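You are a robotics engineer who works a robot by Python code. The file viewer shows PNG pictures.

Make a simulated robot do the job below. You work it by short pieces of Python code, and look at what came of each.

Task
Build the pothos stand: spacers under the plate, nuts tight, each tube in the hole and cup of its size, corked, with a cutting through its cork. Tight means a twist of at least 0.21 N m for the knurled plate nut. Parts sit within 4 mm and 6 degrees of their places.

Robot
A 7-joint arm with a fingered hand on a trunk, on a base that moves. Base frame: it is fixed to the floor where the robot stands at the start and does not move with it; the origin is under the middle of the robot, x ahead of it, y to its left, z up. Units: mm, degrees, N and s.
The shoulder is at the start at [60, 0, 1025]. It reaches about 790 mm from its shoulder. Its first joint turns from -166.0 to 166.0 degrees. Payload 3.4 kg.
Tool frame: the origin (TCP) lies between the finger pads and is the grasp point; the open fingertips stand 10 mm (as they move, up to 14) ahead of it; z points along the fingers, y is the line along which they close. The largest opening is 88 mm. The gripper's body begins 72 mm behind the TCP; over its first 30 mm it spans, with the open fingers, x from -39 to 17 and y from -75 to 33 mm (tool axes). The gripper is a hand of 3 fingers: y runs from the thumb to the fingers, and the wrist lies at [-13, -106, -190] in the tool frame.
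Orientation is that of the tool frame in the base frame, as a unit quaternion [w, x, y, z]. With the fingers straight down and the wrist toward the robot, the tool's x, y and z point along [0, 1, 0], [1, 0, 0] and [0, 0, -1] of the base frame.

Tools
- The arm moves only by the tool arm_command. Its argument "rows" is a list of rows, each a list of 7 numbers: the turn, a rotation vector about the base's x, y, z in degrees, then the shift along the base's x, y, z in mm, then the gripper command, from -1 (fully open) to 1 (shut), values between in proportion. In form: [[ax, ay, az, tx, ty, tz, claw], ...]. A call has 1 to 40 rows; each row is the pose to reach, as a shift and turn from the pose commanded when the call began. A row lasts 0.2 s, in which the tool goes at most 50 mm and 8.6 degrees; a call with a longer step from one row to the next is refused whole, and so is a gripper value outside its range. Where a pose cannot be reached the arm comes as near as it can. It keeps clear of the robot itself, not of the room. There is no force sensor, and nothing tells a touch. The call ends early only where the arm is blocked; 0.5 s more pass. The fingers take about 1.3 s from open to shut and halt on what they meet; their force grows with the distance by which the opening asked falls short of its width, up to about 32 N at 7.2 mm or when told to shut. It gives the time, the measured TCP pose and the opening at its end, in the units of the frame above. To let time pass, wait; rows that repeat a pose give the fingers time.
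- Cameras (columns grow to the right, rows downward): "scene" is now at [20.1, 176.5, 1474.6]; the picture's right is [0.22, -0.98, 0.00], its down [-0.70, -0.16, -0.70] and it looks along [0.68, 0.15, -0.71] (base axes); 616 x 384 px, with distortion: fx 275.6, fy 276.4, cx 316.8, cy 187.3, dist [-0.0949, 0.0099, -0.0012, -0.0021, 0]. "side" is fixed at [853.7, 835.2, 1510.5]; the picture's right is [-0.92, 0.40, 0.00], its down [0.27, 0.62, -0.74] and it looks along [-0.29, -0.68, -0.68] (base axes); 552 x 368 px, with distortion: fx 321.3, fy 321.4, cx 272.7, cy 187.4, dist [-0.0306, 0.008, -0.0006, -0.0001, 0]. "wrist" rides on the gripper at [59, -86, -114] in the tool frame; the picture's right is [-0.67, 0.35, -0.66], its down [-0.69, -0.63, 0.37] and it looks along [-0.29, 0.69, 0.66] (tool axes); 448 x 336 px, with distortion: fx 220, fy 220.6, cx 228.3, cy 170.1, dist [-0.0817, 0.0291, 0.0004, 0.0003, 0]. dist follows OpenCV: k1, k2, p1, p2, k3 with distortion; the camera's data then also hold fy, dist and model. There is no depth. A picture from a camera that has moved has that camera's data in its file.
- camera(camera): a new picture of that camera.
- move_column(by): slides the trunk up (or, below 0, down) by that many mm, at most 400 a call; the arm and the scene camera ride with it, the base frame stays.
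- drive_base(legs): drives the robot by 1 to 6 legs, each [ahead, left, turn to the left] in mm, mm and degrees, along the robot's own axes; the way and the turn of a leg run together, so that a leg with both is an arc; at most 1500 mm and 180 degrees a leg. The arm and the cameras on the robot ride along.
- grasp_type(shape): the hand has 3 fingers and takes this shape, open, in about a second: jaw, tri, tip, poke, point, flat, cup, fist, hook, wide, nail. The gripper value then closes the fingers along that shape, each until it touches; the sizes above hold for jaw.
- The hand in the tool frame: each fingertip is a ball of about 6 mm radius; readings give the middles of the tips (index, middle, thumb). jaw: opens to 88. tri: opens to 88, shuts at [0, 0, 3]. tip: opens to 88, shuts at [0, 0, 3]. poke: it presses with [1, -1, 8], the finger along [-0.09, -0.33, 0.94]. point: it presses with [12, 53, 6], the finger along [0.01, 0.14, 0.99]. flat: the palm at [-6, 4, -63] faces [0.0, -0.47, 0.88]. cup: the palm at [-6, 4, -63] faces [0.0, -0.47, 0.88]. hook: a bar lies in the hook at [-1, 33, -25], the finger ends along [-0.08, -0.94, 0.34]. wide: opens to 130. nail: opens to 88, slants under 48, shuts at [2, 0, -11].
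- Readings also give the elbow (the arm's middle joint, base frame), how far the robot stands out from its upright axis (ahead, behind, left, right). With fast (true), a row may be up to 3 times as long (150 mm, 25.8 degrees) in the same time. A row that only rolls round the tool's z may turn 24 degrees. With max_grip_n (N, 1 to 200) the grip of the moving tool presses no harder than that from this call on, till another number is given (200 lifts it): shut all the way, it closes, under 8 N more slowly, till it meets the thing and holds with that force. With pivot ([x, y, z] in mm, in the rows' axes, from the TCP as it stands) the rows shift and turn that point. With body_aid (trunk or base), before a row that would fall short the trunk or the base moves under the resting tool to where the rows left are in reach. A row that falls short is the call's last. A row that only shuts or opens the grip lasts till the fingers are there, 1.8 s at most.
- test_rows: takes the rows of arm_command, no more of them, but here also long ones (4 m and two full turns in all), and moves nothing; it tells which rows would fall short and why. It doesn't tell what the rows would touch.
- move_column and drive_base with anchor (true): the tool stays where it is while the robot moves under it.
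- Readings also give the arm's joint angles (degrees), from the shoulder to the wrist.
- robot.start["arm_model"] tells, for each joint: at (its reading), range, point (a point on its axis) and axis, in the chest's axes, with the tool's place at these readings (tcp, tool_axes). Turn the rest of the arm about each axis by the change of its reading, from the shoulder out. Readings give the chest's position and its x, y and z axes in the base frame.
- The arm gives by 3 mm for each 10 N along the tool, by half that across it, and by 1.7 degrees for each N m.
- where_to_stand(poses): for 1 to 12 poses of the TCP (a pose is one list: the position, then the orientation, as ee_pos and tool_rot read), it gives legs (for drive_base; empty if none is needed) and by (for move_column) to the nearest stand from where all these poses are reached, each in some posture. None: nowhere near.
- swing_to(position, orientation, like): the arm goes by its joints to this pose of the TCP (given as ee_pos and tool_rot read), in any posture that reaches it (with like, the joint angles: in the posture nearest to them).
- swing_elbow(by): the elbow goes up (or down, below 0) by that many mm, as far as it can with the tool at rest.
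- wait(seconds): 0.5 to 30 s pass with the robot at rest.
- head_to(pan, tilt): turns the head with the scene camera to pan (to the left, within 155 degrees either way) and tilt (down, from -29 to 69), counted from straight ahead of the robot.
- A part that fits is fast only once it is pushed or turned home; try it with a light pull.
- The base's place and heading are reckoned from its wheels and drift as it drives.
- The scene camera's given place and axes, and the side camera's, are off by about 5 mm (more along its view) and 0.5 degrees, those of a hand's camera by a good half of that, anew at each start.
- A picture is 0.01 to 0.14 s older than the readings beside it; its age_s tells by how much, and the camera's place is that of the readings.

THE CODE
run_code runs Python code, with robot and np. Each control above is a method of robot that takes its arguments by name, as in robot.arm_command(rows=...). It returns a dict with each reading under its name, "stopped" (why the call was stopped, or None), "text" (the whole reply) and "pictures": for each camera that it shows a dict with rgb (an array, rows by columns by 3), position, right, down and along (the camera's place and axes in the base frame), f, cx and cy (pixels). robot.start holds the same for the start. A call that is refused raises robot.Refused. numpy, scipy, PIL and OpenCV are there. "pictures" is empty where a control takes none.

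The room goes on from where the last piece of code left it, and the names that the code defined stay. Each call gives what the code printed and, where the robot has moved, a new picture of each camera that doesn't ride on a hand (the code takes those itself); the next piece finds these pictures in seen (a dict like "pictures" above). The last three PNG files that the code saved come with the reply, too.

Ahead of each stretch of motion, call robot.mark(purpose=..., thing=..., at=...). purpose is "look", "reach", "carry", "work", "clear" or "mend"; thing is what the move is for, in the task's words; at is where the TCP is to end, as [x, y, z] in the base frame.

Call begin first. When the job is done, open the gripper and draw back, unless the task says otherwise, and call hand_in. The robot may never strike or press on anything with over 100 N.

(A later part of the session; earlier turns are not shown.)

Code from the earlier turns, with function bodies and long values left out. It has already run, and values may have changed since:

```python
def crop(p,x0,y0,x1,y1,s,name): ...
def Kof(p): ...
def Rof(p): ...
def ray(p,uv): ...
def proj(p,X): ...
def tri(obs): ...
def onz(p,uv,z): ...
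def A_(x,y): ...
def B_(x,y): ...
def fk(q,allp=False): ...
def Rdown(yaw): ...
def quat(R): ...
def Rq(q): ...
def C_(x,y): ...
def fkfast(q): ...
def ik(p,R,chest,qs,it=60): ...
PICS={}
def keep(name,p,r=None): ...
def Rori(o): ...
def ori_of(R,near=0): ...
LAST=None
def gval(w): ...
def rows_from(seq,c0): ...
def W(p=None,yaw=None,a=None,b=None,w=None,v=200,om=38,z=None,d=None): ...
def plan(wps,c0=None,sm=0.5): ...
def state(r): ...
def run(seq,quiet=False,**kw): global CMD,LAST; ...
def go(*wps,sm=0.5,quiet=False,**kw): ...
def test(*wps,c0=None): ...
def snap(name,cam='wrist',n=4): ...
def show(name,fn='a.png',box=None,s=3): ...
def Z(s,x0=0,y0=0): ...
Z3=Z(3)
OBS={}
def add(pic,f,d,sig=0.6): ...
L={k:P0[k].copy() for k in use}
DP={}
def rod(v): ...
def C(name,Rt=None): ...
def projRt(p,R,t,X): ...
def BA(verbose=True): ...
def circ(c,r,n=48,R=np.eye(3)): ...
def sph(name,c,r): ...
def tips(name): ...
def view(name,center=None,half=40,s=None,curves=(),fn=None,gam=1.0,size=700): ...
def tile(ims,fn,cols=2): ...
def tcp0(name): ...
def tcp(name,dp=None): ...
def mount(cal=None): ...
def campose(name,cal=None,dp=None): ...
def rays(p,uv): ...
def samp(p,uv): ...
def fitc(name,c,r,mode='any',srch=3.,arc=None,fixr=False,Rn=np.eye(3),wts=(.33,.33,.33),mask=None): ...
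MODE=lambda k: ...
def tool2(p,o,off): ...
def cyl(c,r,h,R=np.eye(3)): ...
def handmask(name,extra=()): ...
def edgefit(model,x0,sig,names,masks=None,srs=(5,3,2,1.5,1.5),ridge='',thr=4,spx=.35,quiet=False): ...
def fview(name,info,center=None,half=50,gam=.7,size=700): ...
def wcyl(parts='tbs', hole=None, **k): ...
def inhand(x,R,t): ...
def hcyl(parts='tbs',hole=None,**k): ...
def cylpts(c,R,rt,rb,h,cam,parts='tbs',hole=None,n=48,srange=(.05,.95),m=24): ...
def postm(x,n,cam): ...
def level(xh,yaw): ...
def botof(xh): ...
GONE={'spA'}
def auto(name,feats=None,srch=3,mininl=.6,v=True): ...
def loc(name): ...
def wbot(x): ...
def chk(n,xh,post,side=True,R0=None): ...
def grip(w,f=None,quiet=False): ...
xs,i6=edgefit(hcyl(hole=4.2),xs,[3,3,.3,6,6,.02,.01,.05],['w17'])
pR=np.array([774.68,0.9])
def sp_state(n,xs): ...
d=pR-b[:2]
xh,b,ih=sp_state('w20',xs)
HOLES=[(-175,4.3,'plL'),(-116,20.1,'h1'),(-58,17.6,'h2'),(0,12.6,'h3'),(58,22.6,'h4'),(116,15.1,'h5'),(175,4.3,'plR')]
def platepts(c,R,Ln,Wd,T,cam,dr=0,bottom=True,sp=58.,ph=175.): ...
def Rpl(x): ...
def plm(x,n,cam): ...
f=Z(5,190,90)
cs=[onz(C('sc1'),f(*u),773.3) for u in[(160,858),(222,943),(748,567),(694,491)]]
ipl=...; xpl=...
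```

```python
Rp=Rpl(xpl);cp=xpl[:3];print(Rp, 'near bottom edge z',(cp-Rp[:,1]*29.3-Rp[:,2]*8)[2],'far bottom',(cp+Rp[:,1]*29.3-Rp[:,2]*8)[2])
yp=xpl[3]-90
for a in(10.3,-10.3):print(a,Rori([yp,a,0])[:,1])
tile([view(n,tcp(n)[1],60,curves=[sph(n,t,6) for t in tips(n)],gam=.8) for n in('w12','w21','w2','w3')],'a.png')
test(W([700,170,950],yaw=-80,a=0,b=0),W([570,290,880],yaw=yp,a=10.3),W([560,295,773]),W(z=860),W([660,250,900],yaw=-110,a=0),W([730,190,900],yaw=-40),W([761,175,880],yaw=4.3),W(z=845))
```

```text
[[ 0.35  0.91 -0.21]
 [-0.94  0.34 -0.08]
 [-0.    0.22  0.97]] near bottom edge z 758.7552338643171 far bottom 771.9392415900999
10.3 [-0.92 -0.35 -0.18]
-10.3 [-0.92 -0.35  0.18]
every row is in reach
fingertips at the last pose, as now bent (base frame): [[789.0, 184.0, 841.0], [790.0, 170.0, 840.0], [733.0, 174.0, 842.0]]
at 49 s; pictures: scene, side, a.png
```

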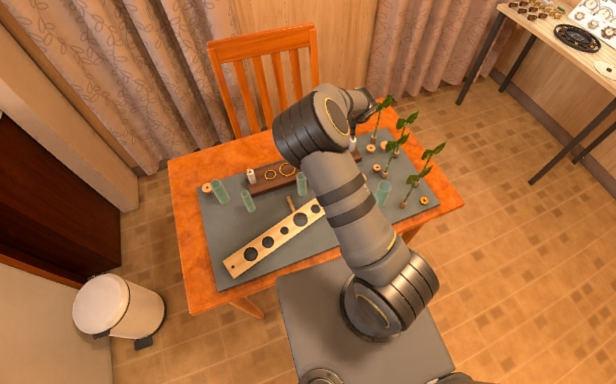

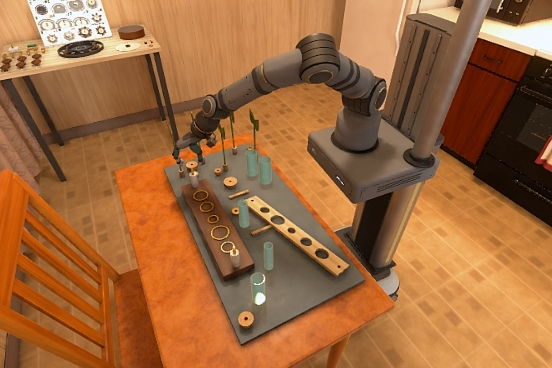

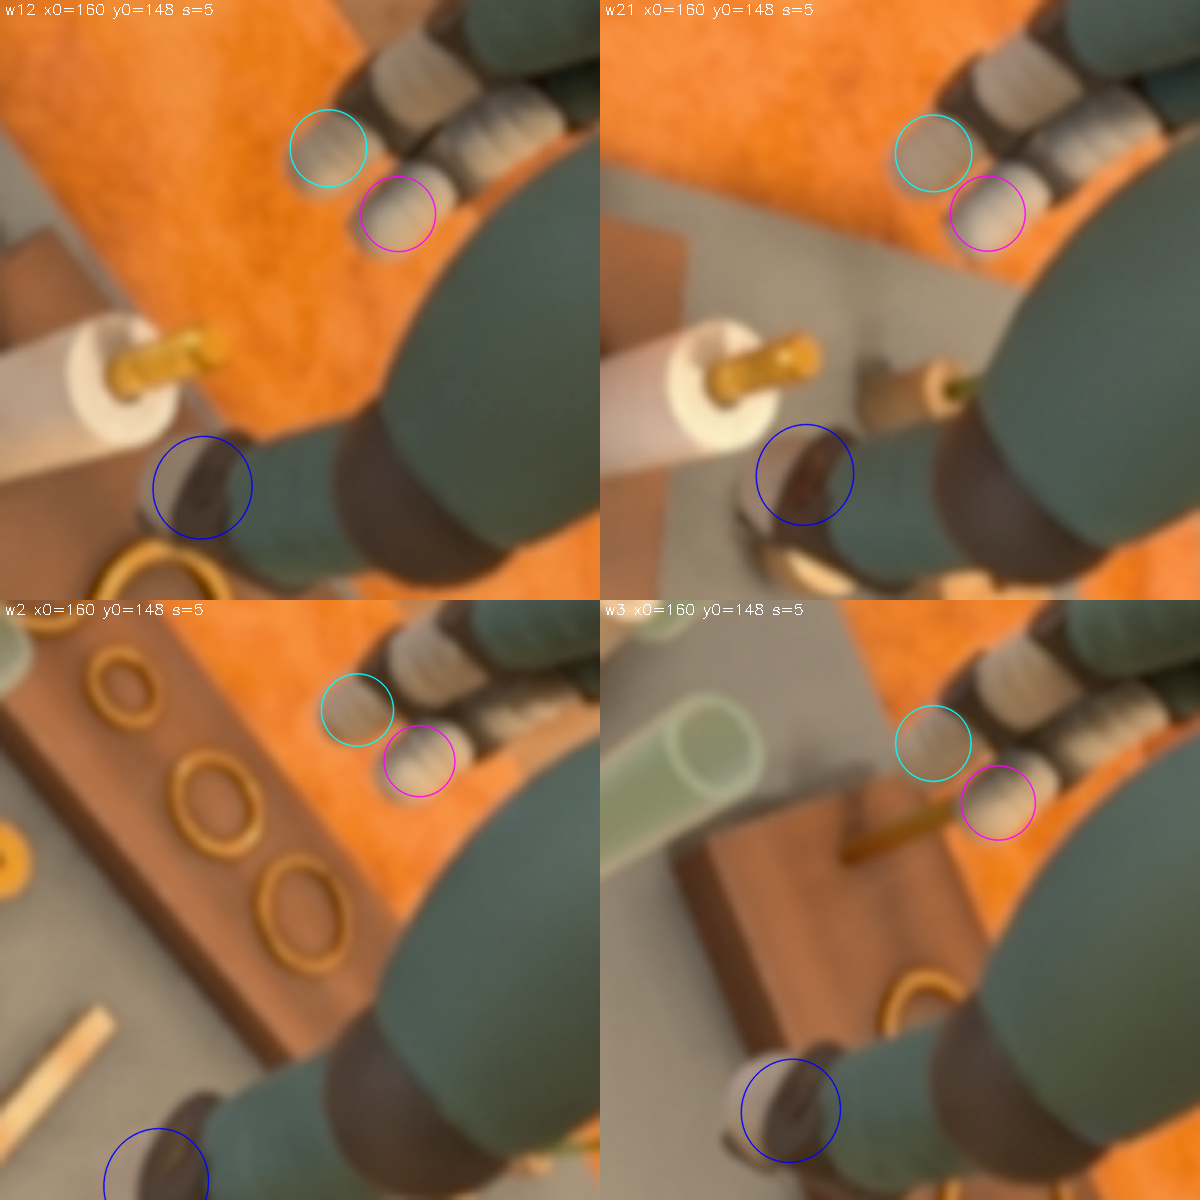

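```python
op=[yp,10.3,0];gp=cp+Rp[:,2]*1.3+Rp[:,0]*1.5;gp=tool2(gp,op,[-1.5,-0.3,0]);print(gp)
zt=Rori(op)[:,2]
robot.mark(purpose='reach',thing='plate',at=gp.tolist())
go(W([745,70,925],yaw=-45,a=0,b=0,w=50),W([660,220,930],yaw=-105,w=66))
snap('w22');auto('w22');loc('w22')
go(W([562,290,890],yaw=yp,a=10.3),W(gp-zt*80,v=120),W(gp-zt*35,v=100))
snap('w23');auto('w23');loc('w23');show('w22','a.png');show('w23','b.png')
```

```text
[559.25 291.34 774.35]
pos [660.3 223.5 929.1] err [ 0.3  3.5 -0.9] ori [-105.06   -0.2     0.26] w 64.8 q [-76.5, 84.4, -89.7, 96.0, 47.3, 86.4, 87.1] stop None
w22 cup2 [0.4 1.3] i0.82; cup3 [-0.2  1. ] i0.99; cup4 [-0.2  0.8] i1.00; cup5 [-0.2  1. ] i1.00; h3(x) [-0.2 -0.7] i0.64; h4(x) [-2.9  0.8] i0.32; h5(x) [-0.6  0.7] i0.40; corkBig [0.2 0.8] i0.99; corkL [0.1 0.8] i1.00; corkM(x) [0.6 0.1] i0.58; corkS [0.2 1. ] i1.00
w22 n 7 dp [ 0.1  -0.78  0.08 -0.01 -0.01 -0.03] true-cmd [ 0.08  2.22 -1.03] [-0.1  -0.2   0.33]
pos [552.9 290.1 807.5] err [-0.49  0.96 -1.29] ori [-159.36   10.16    0.37] w 64.8 q [-85.2, 84.4, -71.9, 109.5, 72.2, 90.8, 138.7] stop None
w23 h1(x) [ 1.9 -1.2] i0.17; h3(x) [1.1 0.7] i0.32; h4(x) [0.1 0.9] i0.28; h5(x) [0.7 1.4] i0.24
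w23 n 0 dp None true-cmd [-0.56  0.53 -1.34] [ 0.11 -0.11  0.39]
at 55 s; pictures: scene, side, a.png, b.png
```

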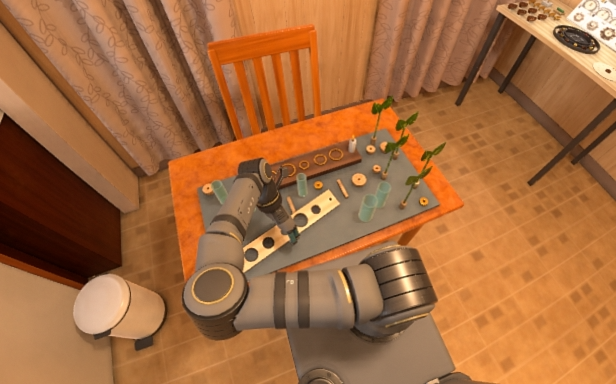

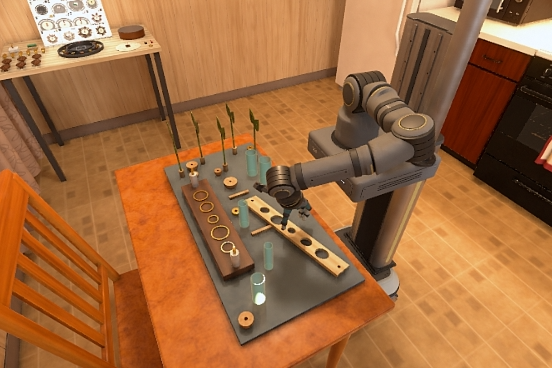

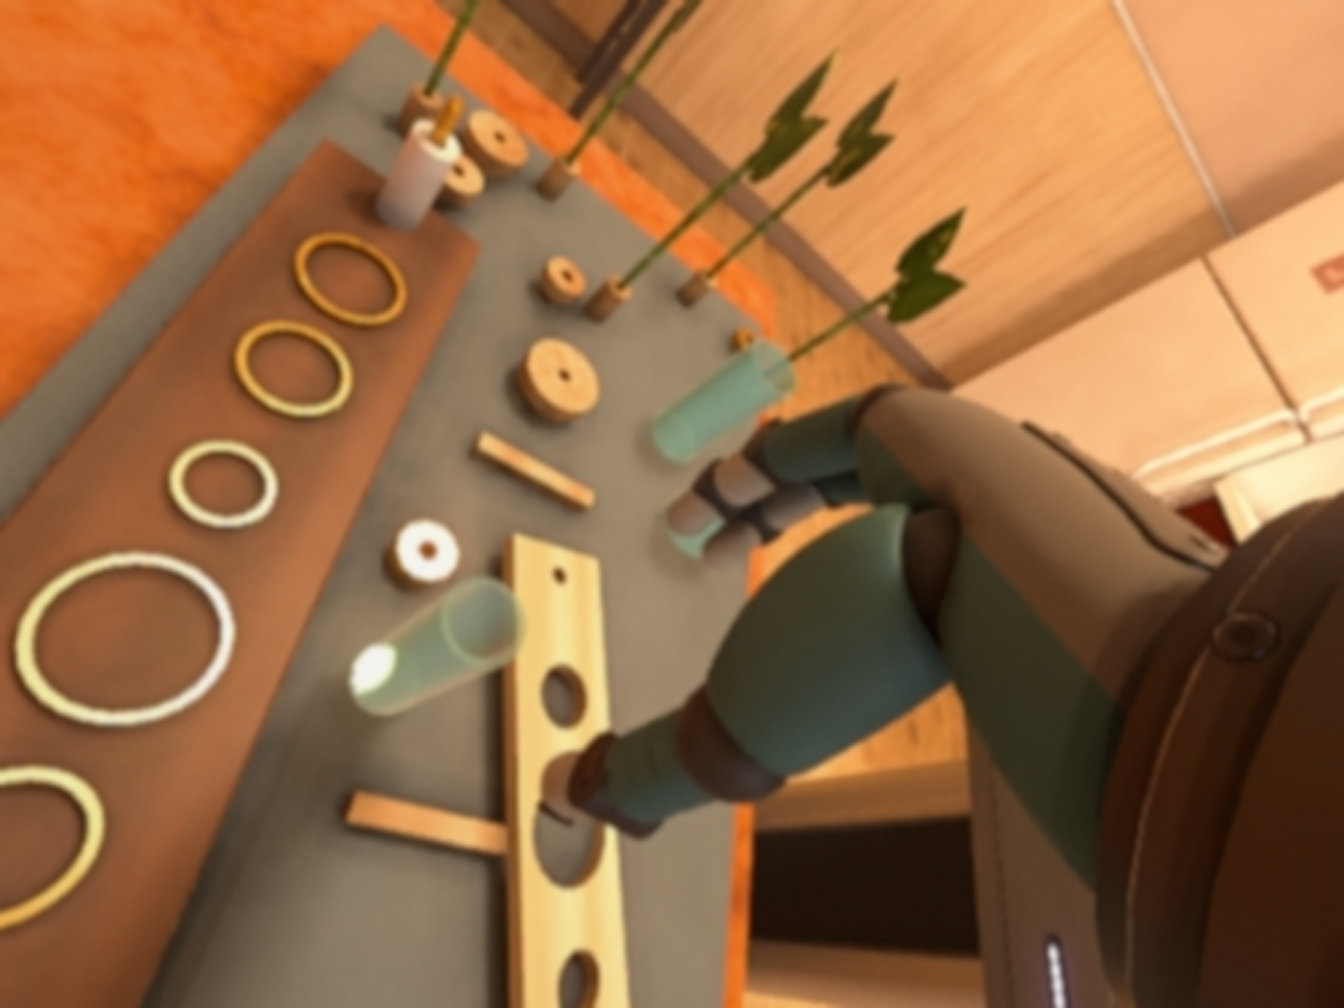

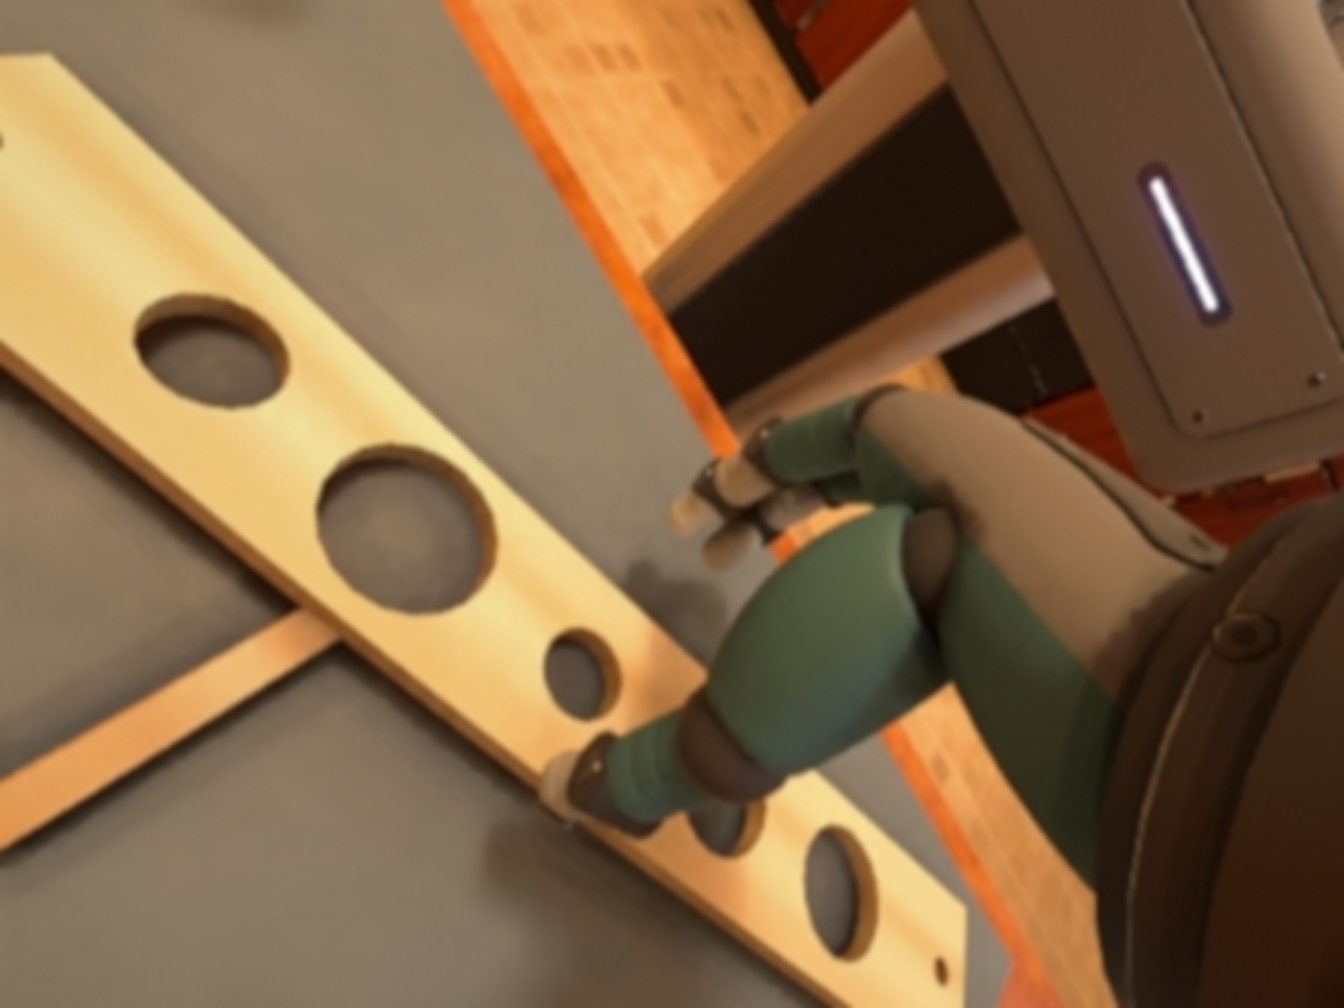

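```python
PD=dict(Ln=380.8,Wd=58.6,T=8.,dr=-.2)
def plw(x,n,cam): return platepts(x[:3],Rpl(x),x[6],x[7],x[8],cam,x[9],PICS[n]['cam']=='wrist' and n in('w13','w23'),x[10],x[11])
x23,i23=edgefit(plw,[*xpl[:6],381,58.6,8,-.2,58,174.9],[2,2,2,1,1,1,1,1,1,.5,.02,.3],['w23'],srs=(4,2,1.5,1.5))
for k in('h1','h2','h3','h4','h5','plL','plR'):GONE.add(k)
for n in('sc0','sc1','wr1','w2','w3','w13','w22','w23'):
    xx,ii=edgefit(plw,x23,[2,2,2,1,1,1,.3,.3,.3,.3,.01,.01],[n],srs=(3,2,1.5,1.5),quiet=True);mk=handmask(n)
    for s,r_,k in HOLES:
        s=np.sign(s)*x23[11] if abs(s)>170 else s;u=proj(C(n),xx[:3]+Rpl(xx)[:,0]*s)
        if 3<u[0,0]<PICS[n]['rgb'].shape[1]-3 and 3<u[0,1]<PICS[n]['rgb'].shape[0]-3 and mk(u)[0]:OBS[(n,k)]=(*u[0],.25)
for k in[k for k in OBS if k[0]=='sd1' and (k[1][0]=='h')]:OBS[k]=(*OBS[k][:2],.6)
BA(1)
xq,iq=edgefit(plw,x23,[2,2,2,1,1,1,.01,.01,.01,.01,.01,.01],['w23'],srs=(2,1.5,1.5));e=loc('w23')
tile([fview('w23',iq,(170,170),170,size=1100)],'a.png',1)
Rp=Rpl(xq);cp=xq[:3];print('mat from plate edge',(cp-Rp[:,1]*29.3-Rp[:,2]*8)[2],L['spB'][2]-49.6)
```

```text
fit [559.7  295.51 773.29 -69.43  13.16  -0.02 380.46  58.35   0.07  -0.2   58.   174.98] sd [0.05 0.04 0.09 0.02 0.22 0.04 0.45 0.16 0.13 0.03 0.02 0.22] {'w23': (329, 0.07)}
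{'wrist': array([-0.4 , -1.07, -0.55, -0.09,  0.05, -0.09]), 'scene': array([-1.82,  0.79,  2.33, -0.17, -0.63, -0.3 ]), 'side': array([-0.81,  6.  ,  0.48,  0.26,  0.04, -0.14]), 'pre': array([ 0.79, -0.13,  0.  ])} sd wrist [0.35 0.37 1.91 0.08 0.09 0.06]
sc0 [ 0.25  0.12 -0.17  0.04  0.04  0.03] rms 0.14 []
sc1 [-0.19  0.07  0.13 -0.03 -0.01  0.03] rms 0.11 []
sd1 [ 0.  0. -0. -0.  0.  0.] rms 0.2 [('matNR', [-0.9, 0.1])]
w10 [ 0.63 -0.15  0.6  -0.07 -0.1   0.01] rms 0.16 []
w11 [ 0.1  -0.22  0.24 -0.05 -0.02 -0.03] rms 0.08 []
w12 [-0.42 -0.08 -0.18 -0.01  0.05  0.01] rms 0.07 []
w13 [-0.33  0.45  0.1   0.02  0.03 -0.06] rms 0.06 []
w16 [ 0.14  0.46 -0.33  0.14 -0.05  0.07] rms 0.06 []
w17 [-0.23  0.19  0.28 -0.05  0.05 -0.  ] rms 0.15 []
w18 [-0.05 -0.03 -0.26  0.06  0.01 -0.03] rms 0.19 []
w19 [-0.24 -0.64 -0.07 -0.05  0.04 -0.03] rms 0.34 []
w2 [ 0.17  0.16 -0.15  0.01 -0.01 -0.03] rms 0.22 [('cup2', [0.7, -0.5]), ('tubeFL', [0.8, -0.3])]
w21 [-0.03  0.37 -0.08  0.05  0.    0.  ] rms 0.05 []
w22 [ 0.13 -0.14 -0.3  -0.04 -0.08 -0.02] rms 0.12 []
w23 [-0.27 -0.29  0.16 -0.02  0.01 -0.02] rms 0.02 []
w3 [-0.    0.24  0.3   0.06 -0.03 -0.03] rms 0.3 [('tubeFL', [0.8, -0.8])]
w4 [-0.05 -0.17 -0.07 -0.01  0.    0.  ] rms 0.04 []
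w5 [ 0.03 -0.31 -0.06  0.01  0.   -0.  ] rms 0.04 []
w7 [-0.34 -0.25 -0.39 -0.03  0.07  0.03] rms 0.19 []
w8 [-0.11 -0.   -0.14 -0.04  0.01  0.05] rms 0.15 []
w9 [ 0.9   0.61  0.28  0.02 -0.09  0.07] rms 0.2 []
wr0 [-0.06 -0.03 -0.03 -0.04  0.02  0.02] rms 0.28 []
wr1 [ 0.   -0.22  0.14 -0.05 -0.   -0.04] rms 0.21 [('cup2', [0.5, -0.8])]
fit [559.02 294.72 774.12 -69.39  13.13  -0.03 380.46  58.35   0.07  -0.2   58.   174.98] sd [0.03 0.04 0.08 0.02 0.1  0.04 0.01 0.01 0.01 0.01 0.01 0.01] {'w23': (329, 0.07)}
w23 n 5 dp [-0.28 -0.3   0.16 -0.01  0.   -0.01] true-cmd [-0.85  0.22 -1.18] [ 0.1  -0.12  0.4 ]
mat from plate edge 759.6738339590645 760.1402219537946
at 55 s; pictures: a.png
```

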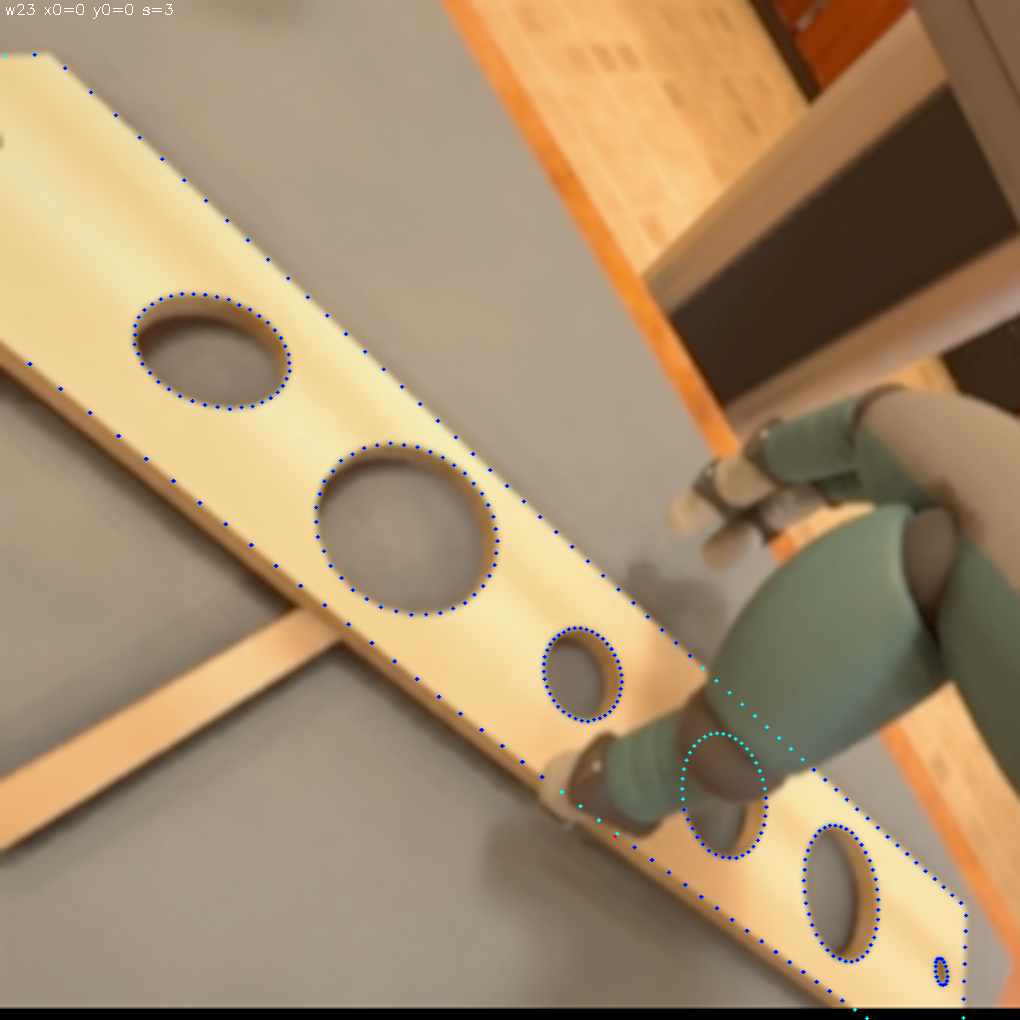

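```python
op=[xq[3]-90-.1,10.4,-.3];gp=tool2(cp+Rp[:,2]*1.3+Rp[:,0]*1.5,op,[-1.5,-0.3,0])-e;print(gp,LAST['fingertips'])
go(W(gp-zt*20,*op,v=60),W(gp-zt*2.5,v=40),sm=.4)
snap('w24');snap('sd24','side')
def plw(x,n,cam): return platepts(x[:3],Rpl(x),380.6,58.4,8,cam,-.2,False,58.,174.95)
def plate_loc(n,xref):
    """correct the picture's pose so that the plate (unmoved) lies at xref"""
    xx,ii=edgefit(plw,xref[:6],[2,2,2,1,1,1],[n],srs=(3,2,1.5,1.5));return xx,ii
xx,ii=plate_loc('w24',xq);R,t=tcp('w24')
print('tips in plate frame',[(Rpl(xx).T@(p-xx[:3])).round(1) for p in tips('w24')],'tip z',[round(p[2]-xx[2]+cp[2],1) for p in tips('w24')])
tile([view('w24',(215,210),75,gam=.8),view('sd24',cp,25,gam=.8)],'a.png')
```

```text
[560.37 291.48 776.5 ] [[5.3, 37.9, 3.2], [-9.1, 37.8, 2.7], [0.0, -38.5, 2.6]]
pos [558.6 293.  779.2] err [-1.35  1.68  0.24] ori [-159.42   10.12   -0.31] w 64.8 q [-82.2, 86.5, -68.2, 105.8, 74.5, 88.4, 139.5] stop None
fit [558.63 295.18 774.44 -69.3   13.3   -0.01] sd [0.03 0.04 0.06 0.02 0.08 0.03] {'w24': (285, 0.08)}
tips in plate frame [array([  7.6, -37.8,   4.3]), array([ -6.8, -37.7,   4.9]), array([ 2.5, 38.5,  0.7])] tip z [np.float64(769.6), np.float64(770.2), np.float64(783.7)]
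at 57 s; pictures: scene, side, a.png
```

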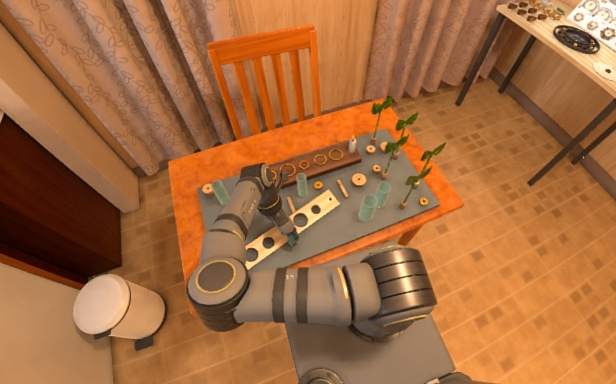

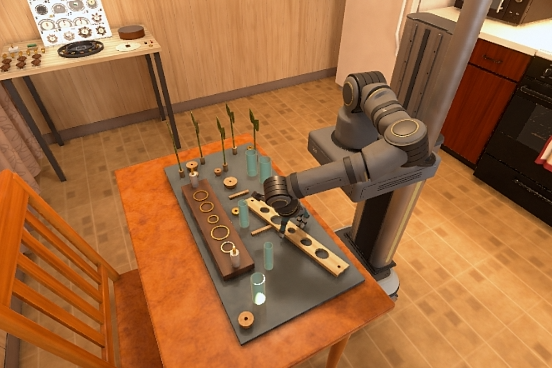

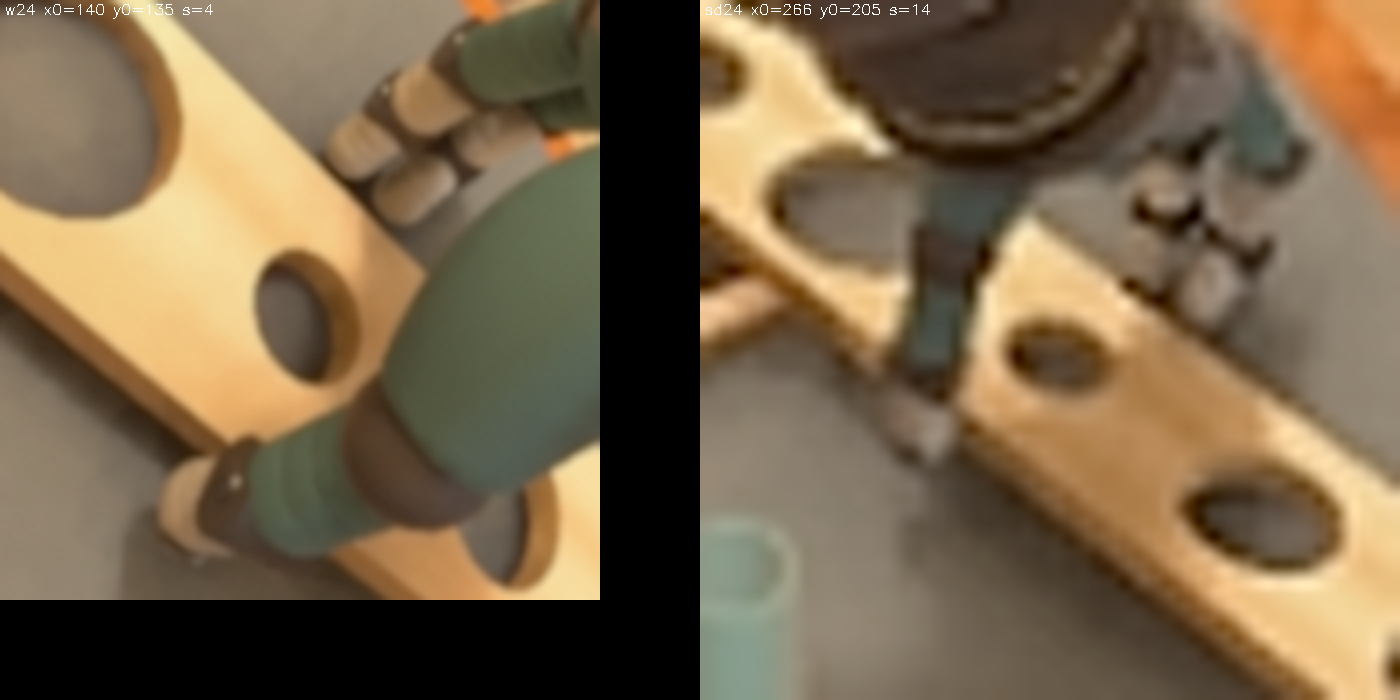

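```python
go(W(d=-Rp[:,2]*5.3,v=15),sm=.3)
snap('w25');xx,ii=plate_loc('w25',xq)
print('tips in plate frame',[(Rpl(xx).T@(p-xx[:3])).round(1) for p in tips('w25')])
grip(0,25)
snap('w26');xx,ii=plate_loc('w26',xq)
print('tips in plate frame',[(Rpl(xx).T@(p-xx[:3])).round(1) for p in tips('w26')])
tile([view('w25',(215,210),70,gam=.8),view('w26',(215,210),70,gam=.8)],'a.png')
```

```text
pos [559.7 291.8 777.5] err [-1.38  0.06  3.7 ] ori [-159.51    9.7    -0.31] w 64.2 q [-81.5, 86.8, -67.9, 104.7, 74.2, 88.7, 139.9] stop None
fit [559.27 294.56 774.55 -69.39  13.33  -0.  ] sd [0.03 0.04 0.06 0.02 0.08 0.03] {'w25': (284, 0.1)}
tips in plate frame [array([  7.6, -37.7,   2.5]), array([ -6.8, -37.5,   3.1]), array([ 2.4, 38.6, -1.8])]
grip 57.7 [[5.1, 32.8, 2.9], [-8.9, 33.5, 3.1], [0.3, -35.4, 2.4]]
fit [557.64 294.82 774.26 -69.53  13.27  -0.1 ] sd [0.03 0.04 0.06 0.02 0.08 0.03] {'w26': (285, 0.1)}
tips in plate frame [array([  7.6, -33.1,   2.2]), array([ -6.4, -33.8,   2.2]), array([ 2.8, 35. , -1.9])]
at 59 s; pictures: scene, side, a.png
```

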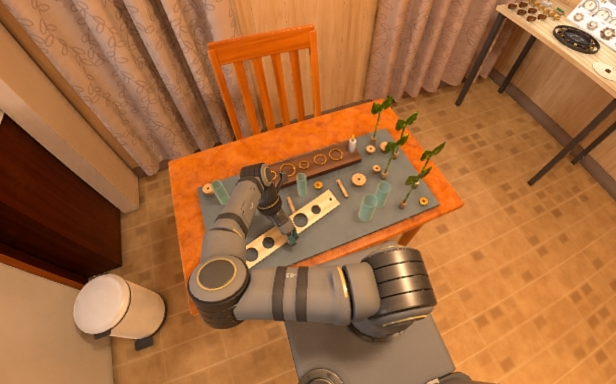

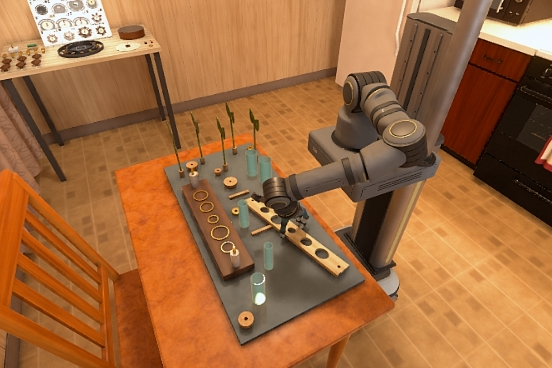

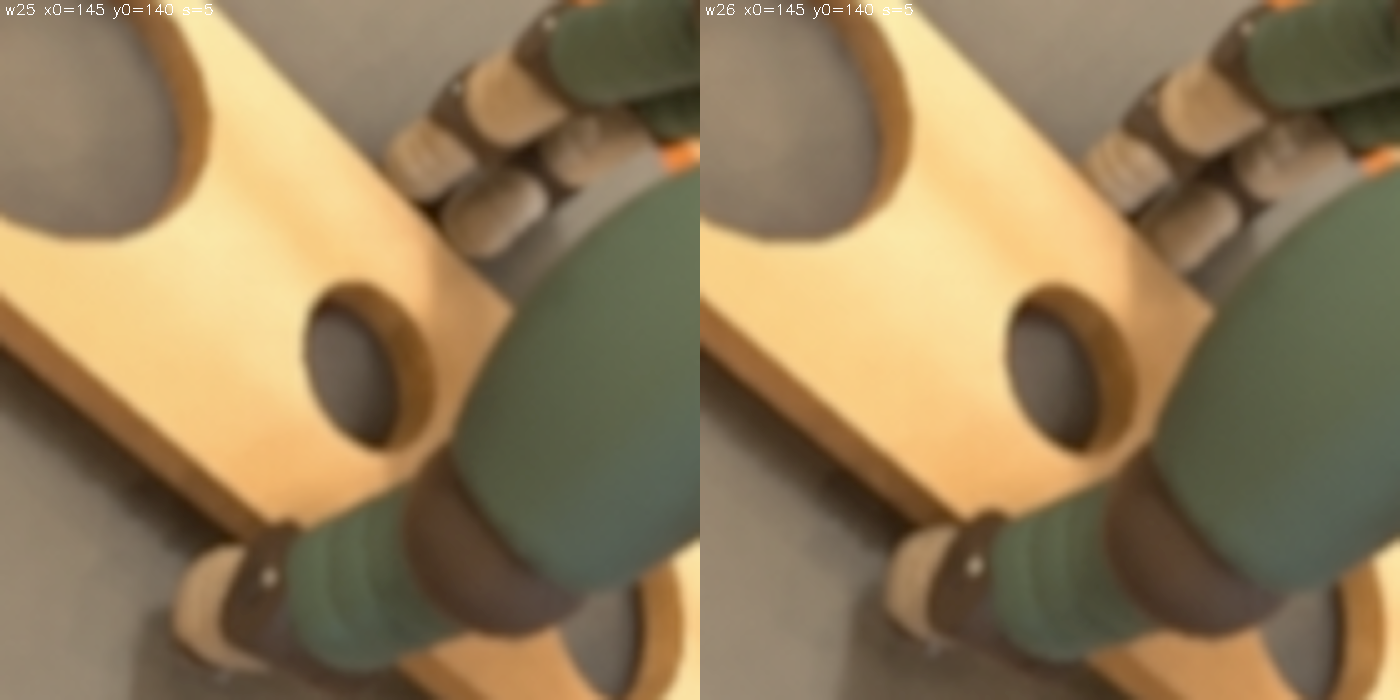

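```python
def Tpl(xx,n):
    R,t=tcp(n);return R.T@Rpl(xx),R.T@(xx[:3]-t)
def plh_fit(n,Rh,th,srs=(4,2,1.5,1.5),quiet=False):
    R,t=tcp(n)
    def m(x,nn,cam): return platepts(t+R@(th+x[:3]),R@Rh@rod(x[3:6]),380.6,58.4,8,cam,-.2,False,58.,174.95)
    x,ii=edgefit(m,np.zeros(6),[3,3,3,3,3,3],[n],srs=srs,quiet=quiet);return Rh@rod(x[3:6]),th+x[:3],ii
Rh,th=Tpl(xx,'w26');print(th,Rh)
robot.mark(purpose='carry',thing='plate',at=[761.5,175,846])
go(W(d=[-1,0,9],v=20),W(d=[-2,-1,16],v=35),sm=.4)
snap('w27');Rh,th,ii=plh_fit('w27',Rh,th,srs=(8,5,3,2,1.5,1.5));print(th,Rh,LAST['fingertips'])
tile([fview('w27',ii,(170,170),170,size=1100)],'a.png',1)
```

```text
[-2.53 -0.34  2.91] [[ 1.    0.   -0.01]
 [ 0.   -1.    0.07]
 [-0.01 -0.07 -1.  ]]
pos [558.  290.7 798.3] err [-0.08 -0.04 -0.5 ] ori [-159.42   10.12   -0.31] w 47.9 q [-83.5, 85.6, -70.5, 107.3, 73.6, 90.3, 138.9] stop None
fit [ 0.01 -0.22  0.41 -1.04  0.03  0.83] sd [0.04 0.04 0.05 0.08 0.03 0.03] {'w27': (284, 0.09)}
[-2.52 -0.57  3.32] [[ 1.   -0.01 -0.01]
 [-0.01 -1.    0.05]
 [-0.01 -0.05 -1.  ]] [[6.1, 31.6, 3.6], [-10.8, 32.0, 2.9], [-1.7, -32.8, 4.2]]
at 61 s; pictures: scene, side, a.png
```

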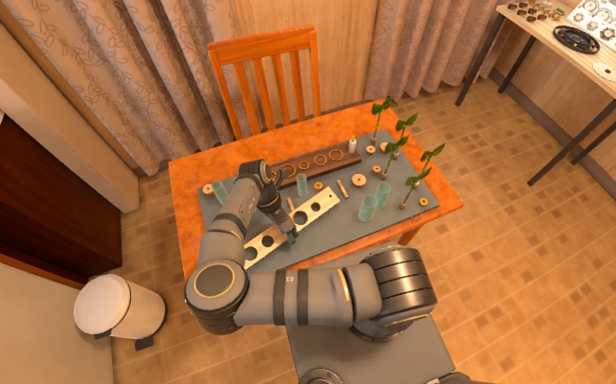

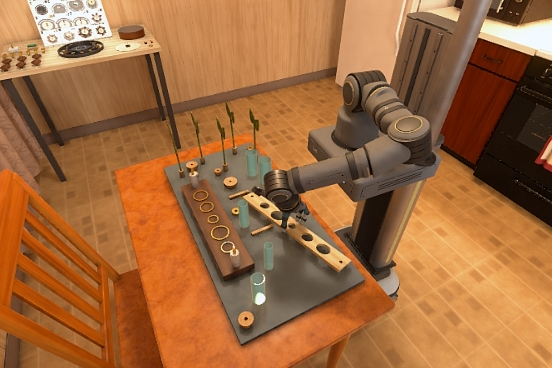

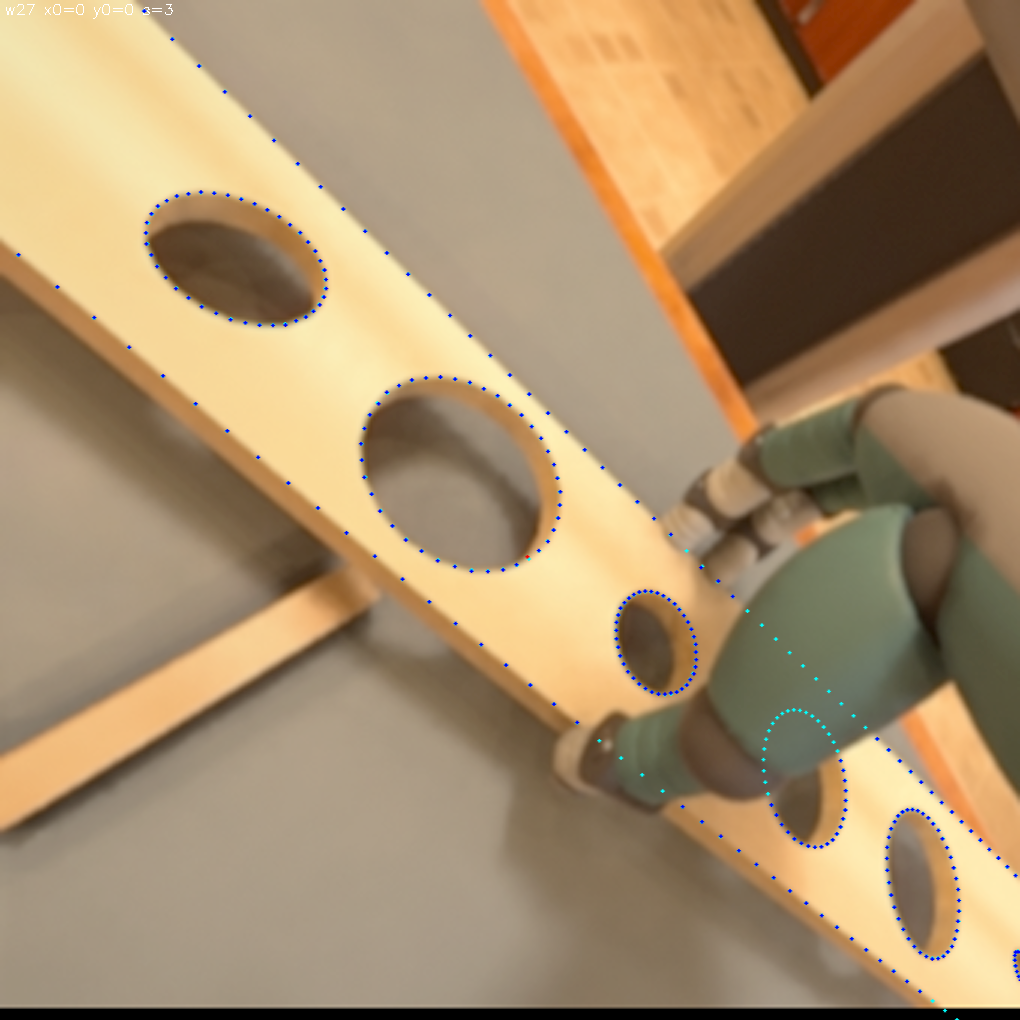

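```python
for n in('w8','w9','w17','w12','w21','w22'):loc(n)
xL,iL=edgefit(postm,[748.5,349.5,858,3.68,787.5],[2,2,.01,.3,2],['w2','wr1','sd1','w8','w9'],srs=(2,1.5,1.5))
xR,iR=edgefit(postm,[774.7,.9,858,3.68,787.5],[2,2,.01,.3,2],['w17','w18','wr1','sd17'],srs=(2,1.5,1.5))
def tipm(x,n,cam): return cylpts(x[:3],np.eye(3),x[3],x[3],14,cam,'us',n=24,m=8)
xTR,iTR=edgefit(tipm,[*xR[:2],860,3.9],[.3,.3,3,.5],['w21','w22'],srs=(3,2,1.5,1.5))
xTL,iTL=edgefit(tipm,[*xL[:2],860,3.9],[.3,.3,3,.5],['w12','w13'],srs=(3,2,1.5,1.5))
xSR,iSR=edgefit(wcyl(),[*xR[:2],837.5,0,0,11.15,0,49.7],[.6,.6,3,.01,.01,.05,.01,.2],['w21','w22'],srs=(3,2,1.5,1.5))
pL=xL[:2].copy();pR=xR[:2].copy();print(np.linalg.norm(pL-pR))
def plate_goal(zt_,Rh,th,near):
    e=np.r_[pL-pR,0];e/=np.linalg.norm(e);Rw=np.array([e,np.cross([0,0,1],e),[0,0,1]]).T
    Rt=Rw@Rh.T;return np.r_[(pL+pR)/2,zt_]-Rt@th,ori_of(Rt,near)
tg,o=plate_goal(880,Rh,th,0);print(tg,o)
wps=[W([562,292,895],a=o[1],b=o[2],v=100,om=20),W([670,245,900],yaw=-135,v=150,om=30),W([735,195,900],yaw=-30,om=32),W([tg[0],tg[1],892],*o,om=30)]
test(*wps)
go(*wps,sm=.7)
snap('w28');auto('w28');loc('w28');Rh,th,ii=plh_fit('w28',Rh,th,srs=(8,5,3,2,1.5,1.5));print(th,Rh,LAST['fingertips'])
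tile([fview('w28',ii,(210,170),200,size=1200)],'a.png',1)
```

```text
w8 n 5 dp [-0.12 -0.01 -0.17 -0.03  0.    0.04] true-cmd [ 0.74  1.17 -0.96] [ 0.04 -0.23 -0.04]
w9 n 5 dp [ 1.01  0.69  0.29 -0.01 -0.04  0.07] true-cmd [ 0.57  1.58 -0.93] [-0.03 -0.29 -0.03]
w17 n 3 dp [-0.33  0.22  0.48 -0.03  0.02 -0.  ] true-cmd [ 0.94  0.97 -1.01] [ 0.02 -0.08  0.13]
w12 n 4 dp [-0.48 -0.09 -0.2  -0.01  0.02  0.  ] true-cmd [ 0.07  1.28 -0.55] [-0.06 -0.28 -0.04]
w21 n 1 dp [-0.03  0.44 -0.09  0.02  0.   -0.  ] true-cmd [-0.8   0.95 -0.11] [-0.09 -0.15  0.2 ]
w22 n 11 dp [ 0.19 -0.16 -0.34 -0.04 -0.05 -0.02] true-cmd [ 0.17  2.83 -1.45] [-0.1  -0.22  0.39]
fit [748.83 350.13 858.     3.67 787.77] sd [0.11 0.06 0.01 0.05 0.39] {'w2': (52, 0.17), 'wr1': (56, 0.16), 'sd1': (56, 0.1), 'w8': (56, 0.09), 'w9': (56, 0.12)}
fit [775.33   1.31 858.     3.71 788.48] sd [0.13 0.24 0.01 0.06 0.69] {'w17': (55, 0.15), 'w18': (56, 0.08), 'wr1': (54, 0.08), 'sd17': (54, 0.16)}
fit [775.13   1.27 860.6    3.61] sd [0.13 0.24 0.39 0.1 ] {'w21': (28, 0.16), 'w22': (28, 0.33)}
fit [748.79 349.94 861.37   3.33] sd [0.16 0.14 0.27 0.1 ] {'w12': (28, 0.33), 'w13': (27, 0.2)}
fit [774.48   1.13 838.22  -0.    -0.    11.14  -0.    49.56] sd [0.09 0.17 0.26 0.01 0.01 0.04 0.01 0.17] {'w21': (118, 0.1), 'w22': (119, 0.23)}
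349.8236033134028
[762.32 178.28 883.33] [ 3.55 -2.89 -0.32]
every row is in reach
fingertips at the last pose, as now bent (base frame): [[793.0, 188.0, 890.0], [795.0, 172.0, 890.0], [730.0, 177.0, 886.0]]
pos [761.7 180.1 890.2] err [-0.62  1.82 -1.8 ] ori [ 3.66 -2.98 -0.5 ] w 0.2 q [1.8, 30.5, 3.0, 113.8, -4.7, -4.3, 1.2] stop None
w28 cup1 [-0.5 -0.9] i0.68; cup2 [ 0.2 -1.3] i0.88; cup3 [-0.1 -0.6] i0.86; cup4(x) [2.4 0.9] i0.44; cup5(x) [-0.1 -0.3] i0.57
w28 n 3 dp [-0.03  0.75  0.19  0.05  0.   -0.04] true-cmd [-0.37  1.7  -1.25] [ 0.03 -0.14 -0.12]
fit [-2.83  2.1   5.14 -1.03  0.08 -0.23] sd [0.12 0.14 0.19 0.23 0.08 0.07] {'w28': (150, 0.65)}
[-5.34  1.54  8.47] [[ 1.   -0.01 -0.  ]
 [-0.01 -1.    0.03]
 [-0.   -0.03 -1.  ]] [[4.9, 1.4, 1.5], [-6.7, 2.8, 2.0], [-1.2, 2.1, 0.4]]
at 69 s; pictures: scene, side, a.png
```

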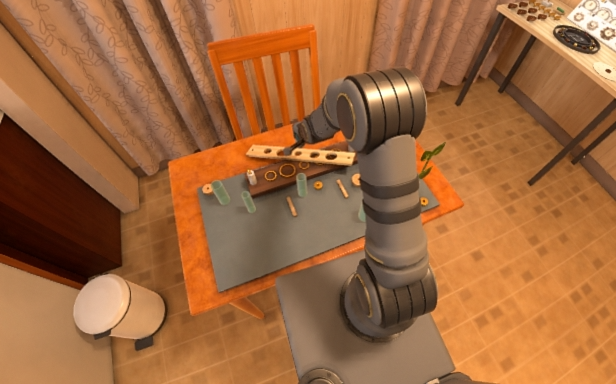

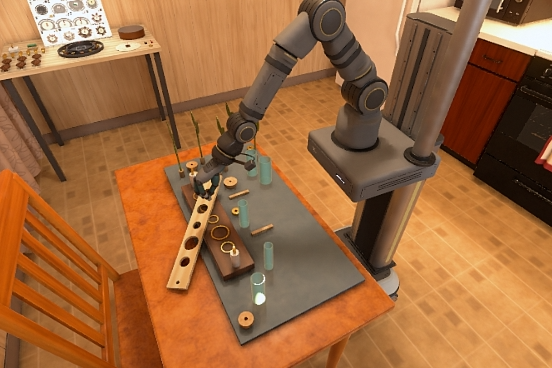

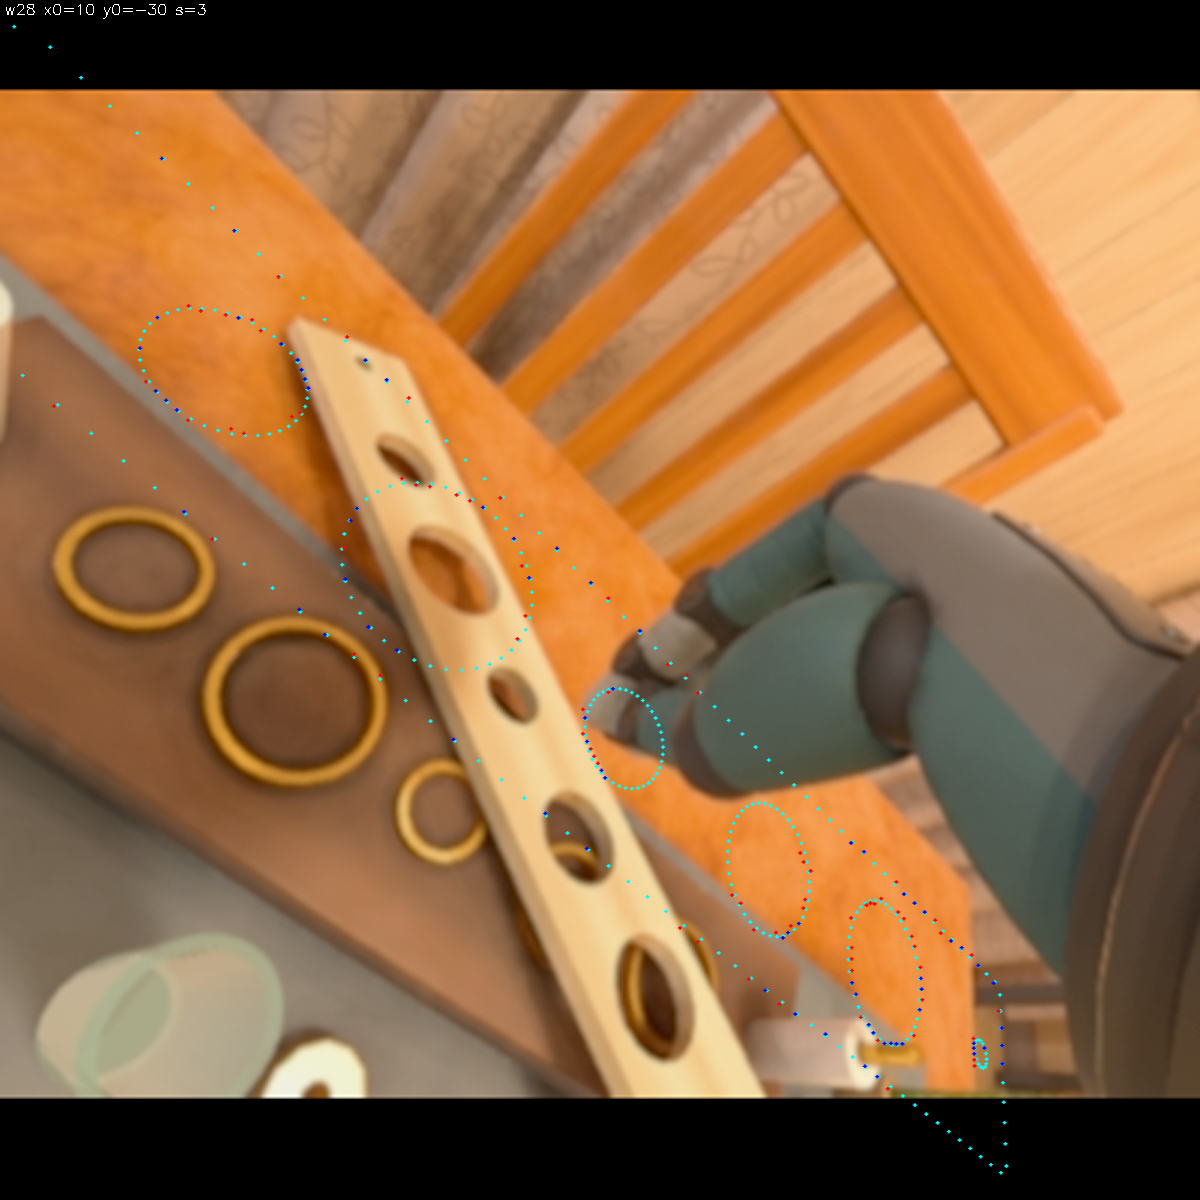

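```python
snap('sd28','side');snap('sc28','scene')
def fixsc(n):
    DP[n]=DP['sc1'];PICS[n].update({k:PICS['sc1'][k] for k in('position','right','down','along')})
fixsc('sc28')
show('sd28','a.png',(140,90,380,350),5);show('sc28','b.png',(190,110,460,300),5)
f=Z(3,10,-30)
for k,u in dict(plR=(363,362),h5=(404,460),h4=(454,570),h3=(513,695),h2=(579,838),h1=(655,997)).items():print(k,onz(C('w28'),f(*u),802))
```

```text
plR [866.36 313.29 802.  ]
h5 [847.04 273.3  802.  ]
h4 [827.71 230.23 802.  ]
h3 [807.02 183.08 802.  ]
h2 [783.08 131.58 802.  ]
h1 [756.99  74.58 802.  ]
at 69 s; pictures: a.png, b.png
```

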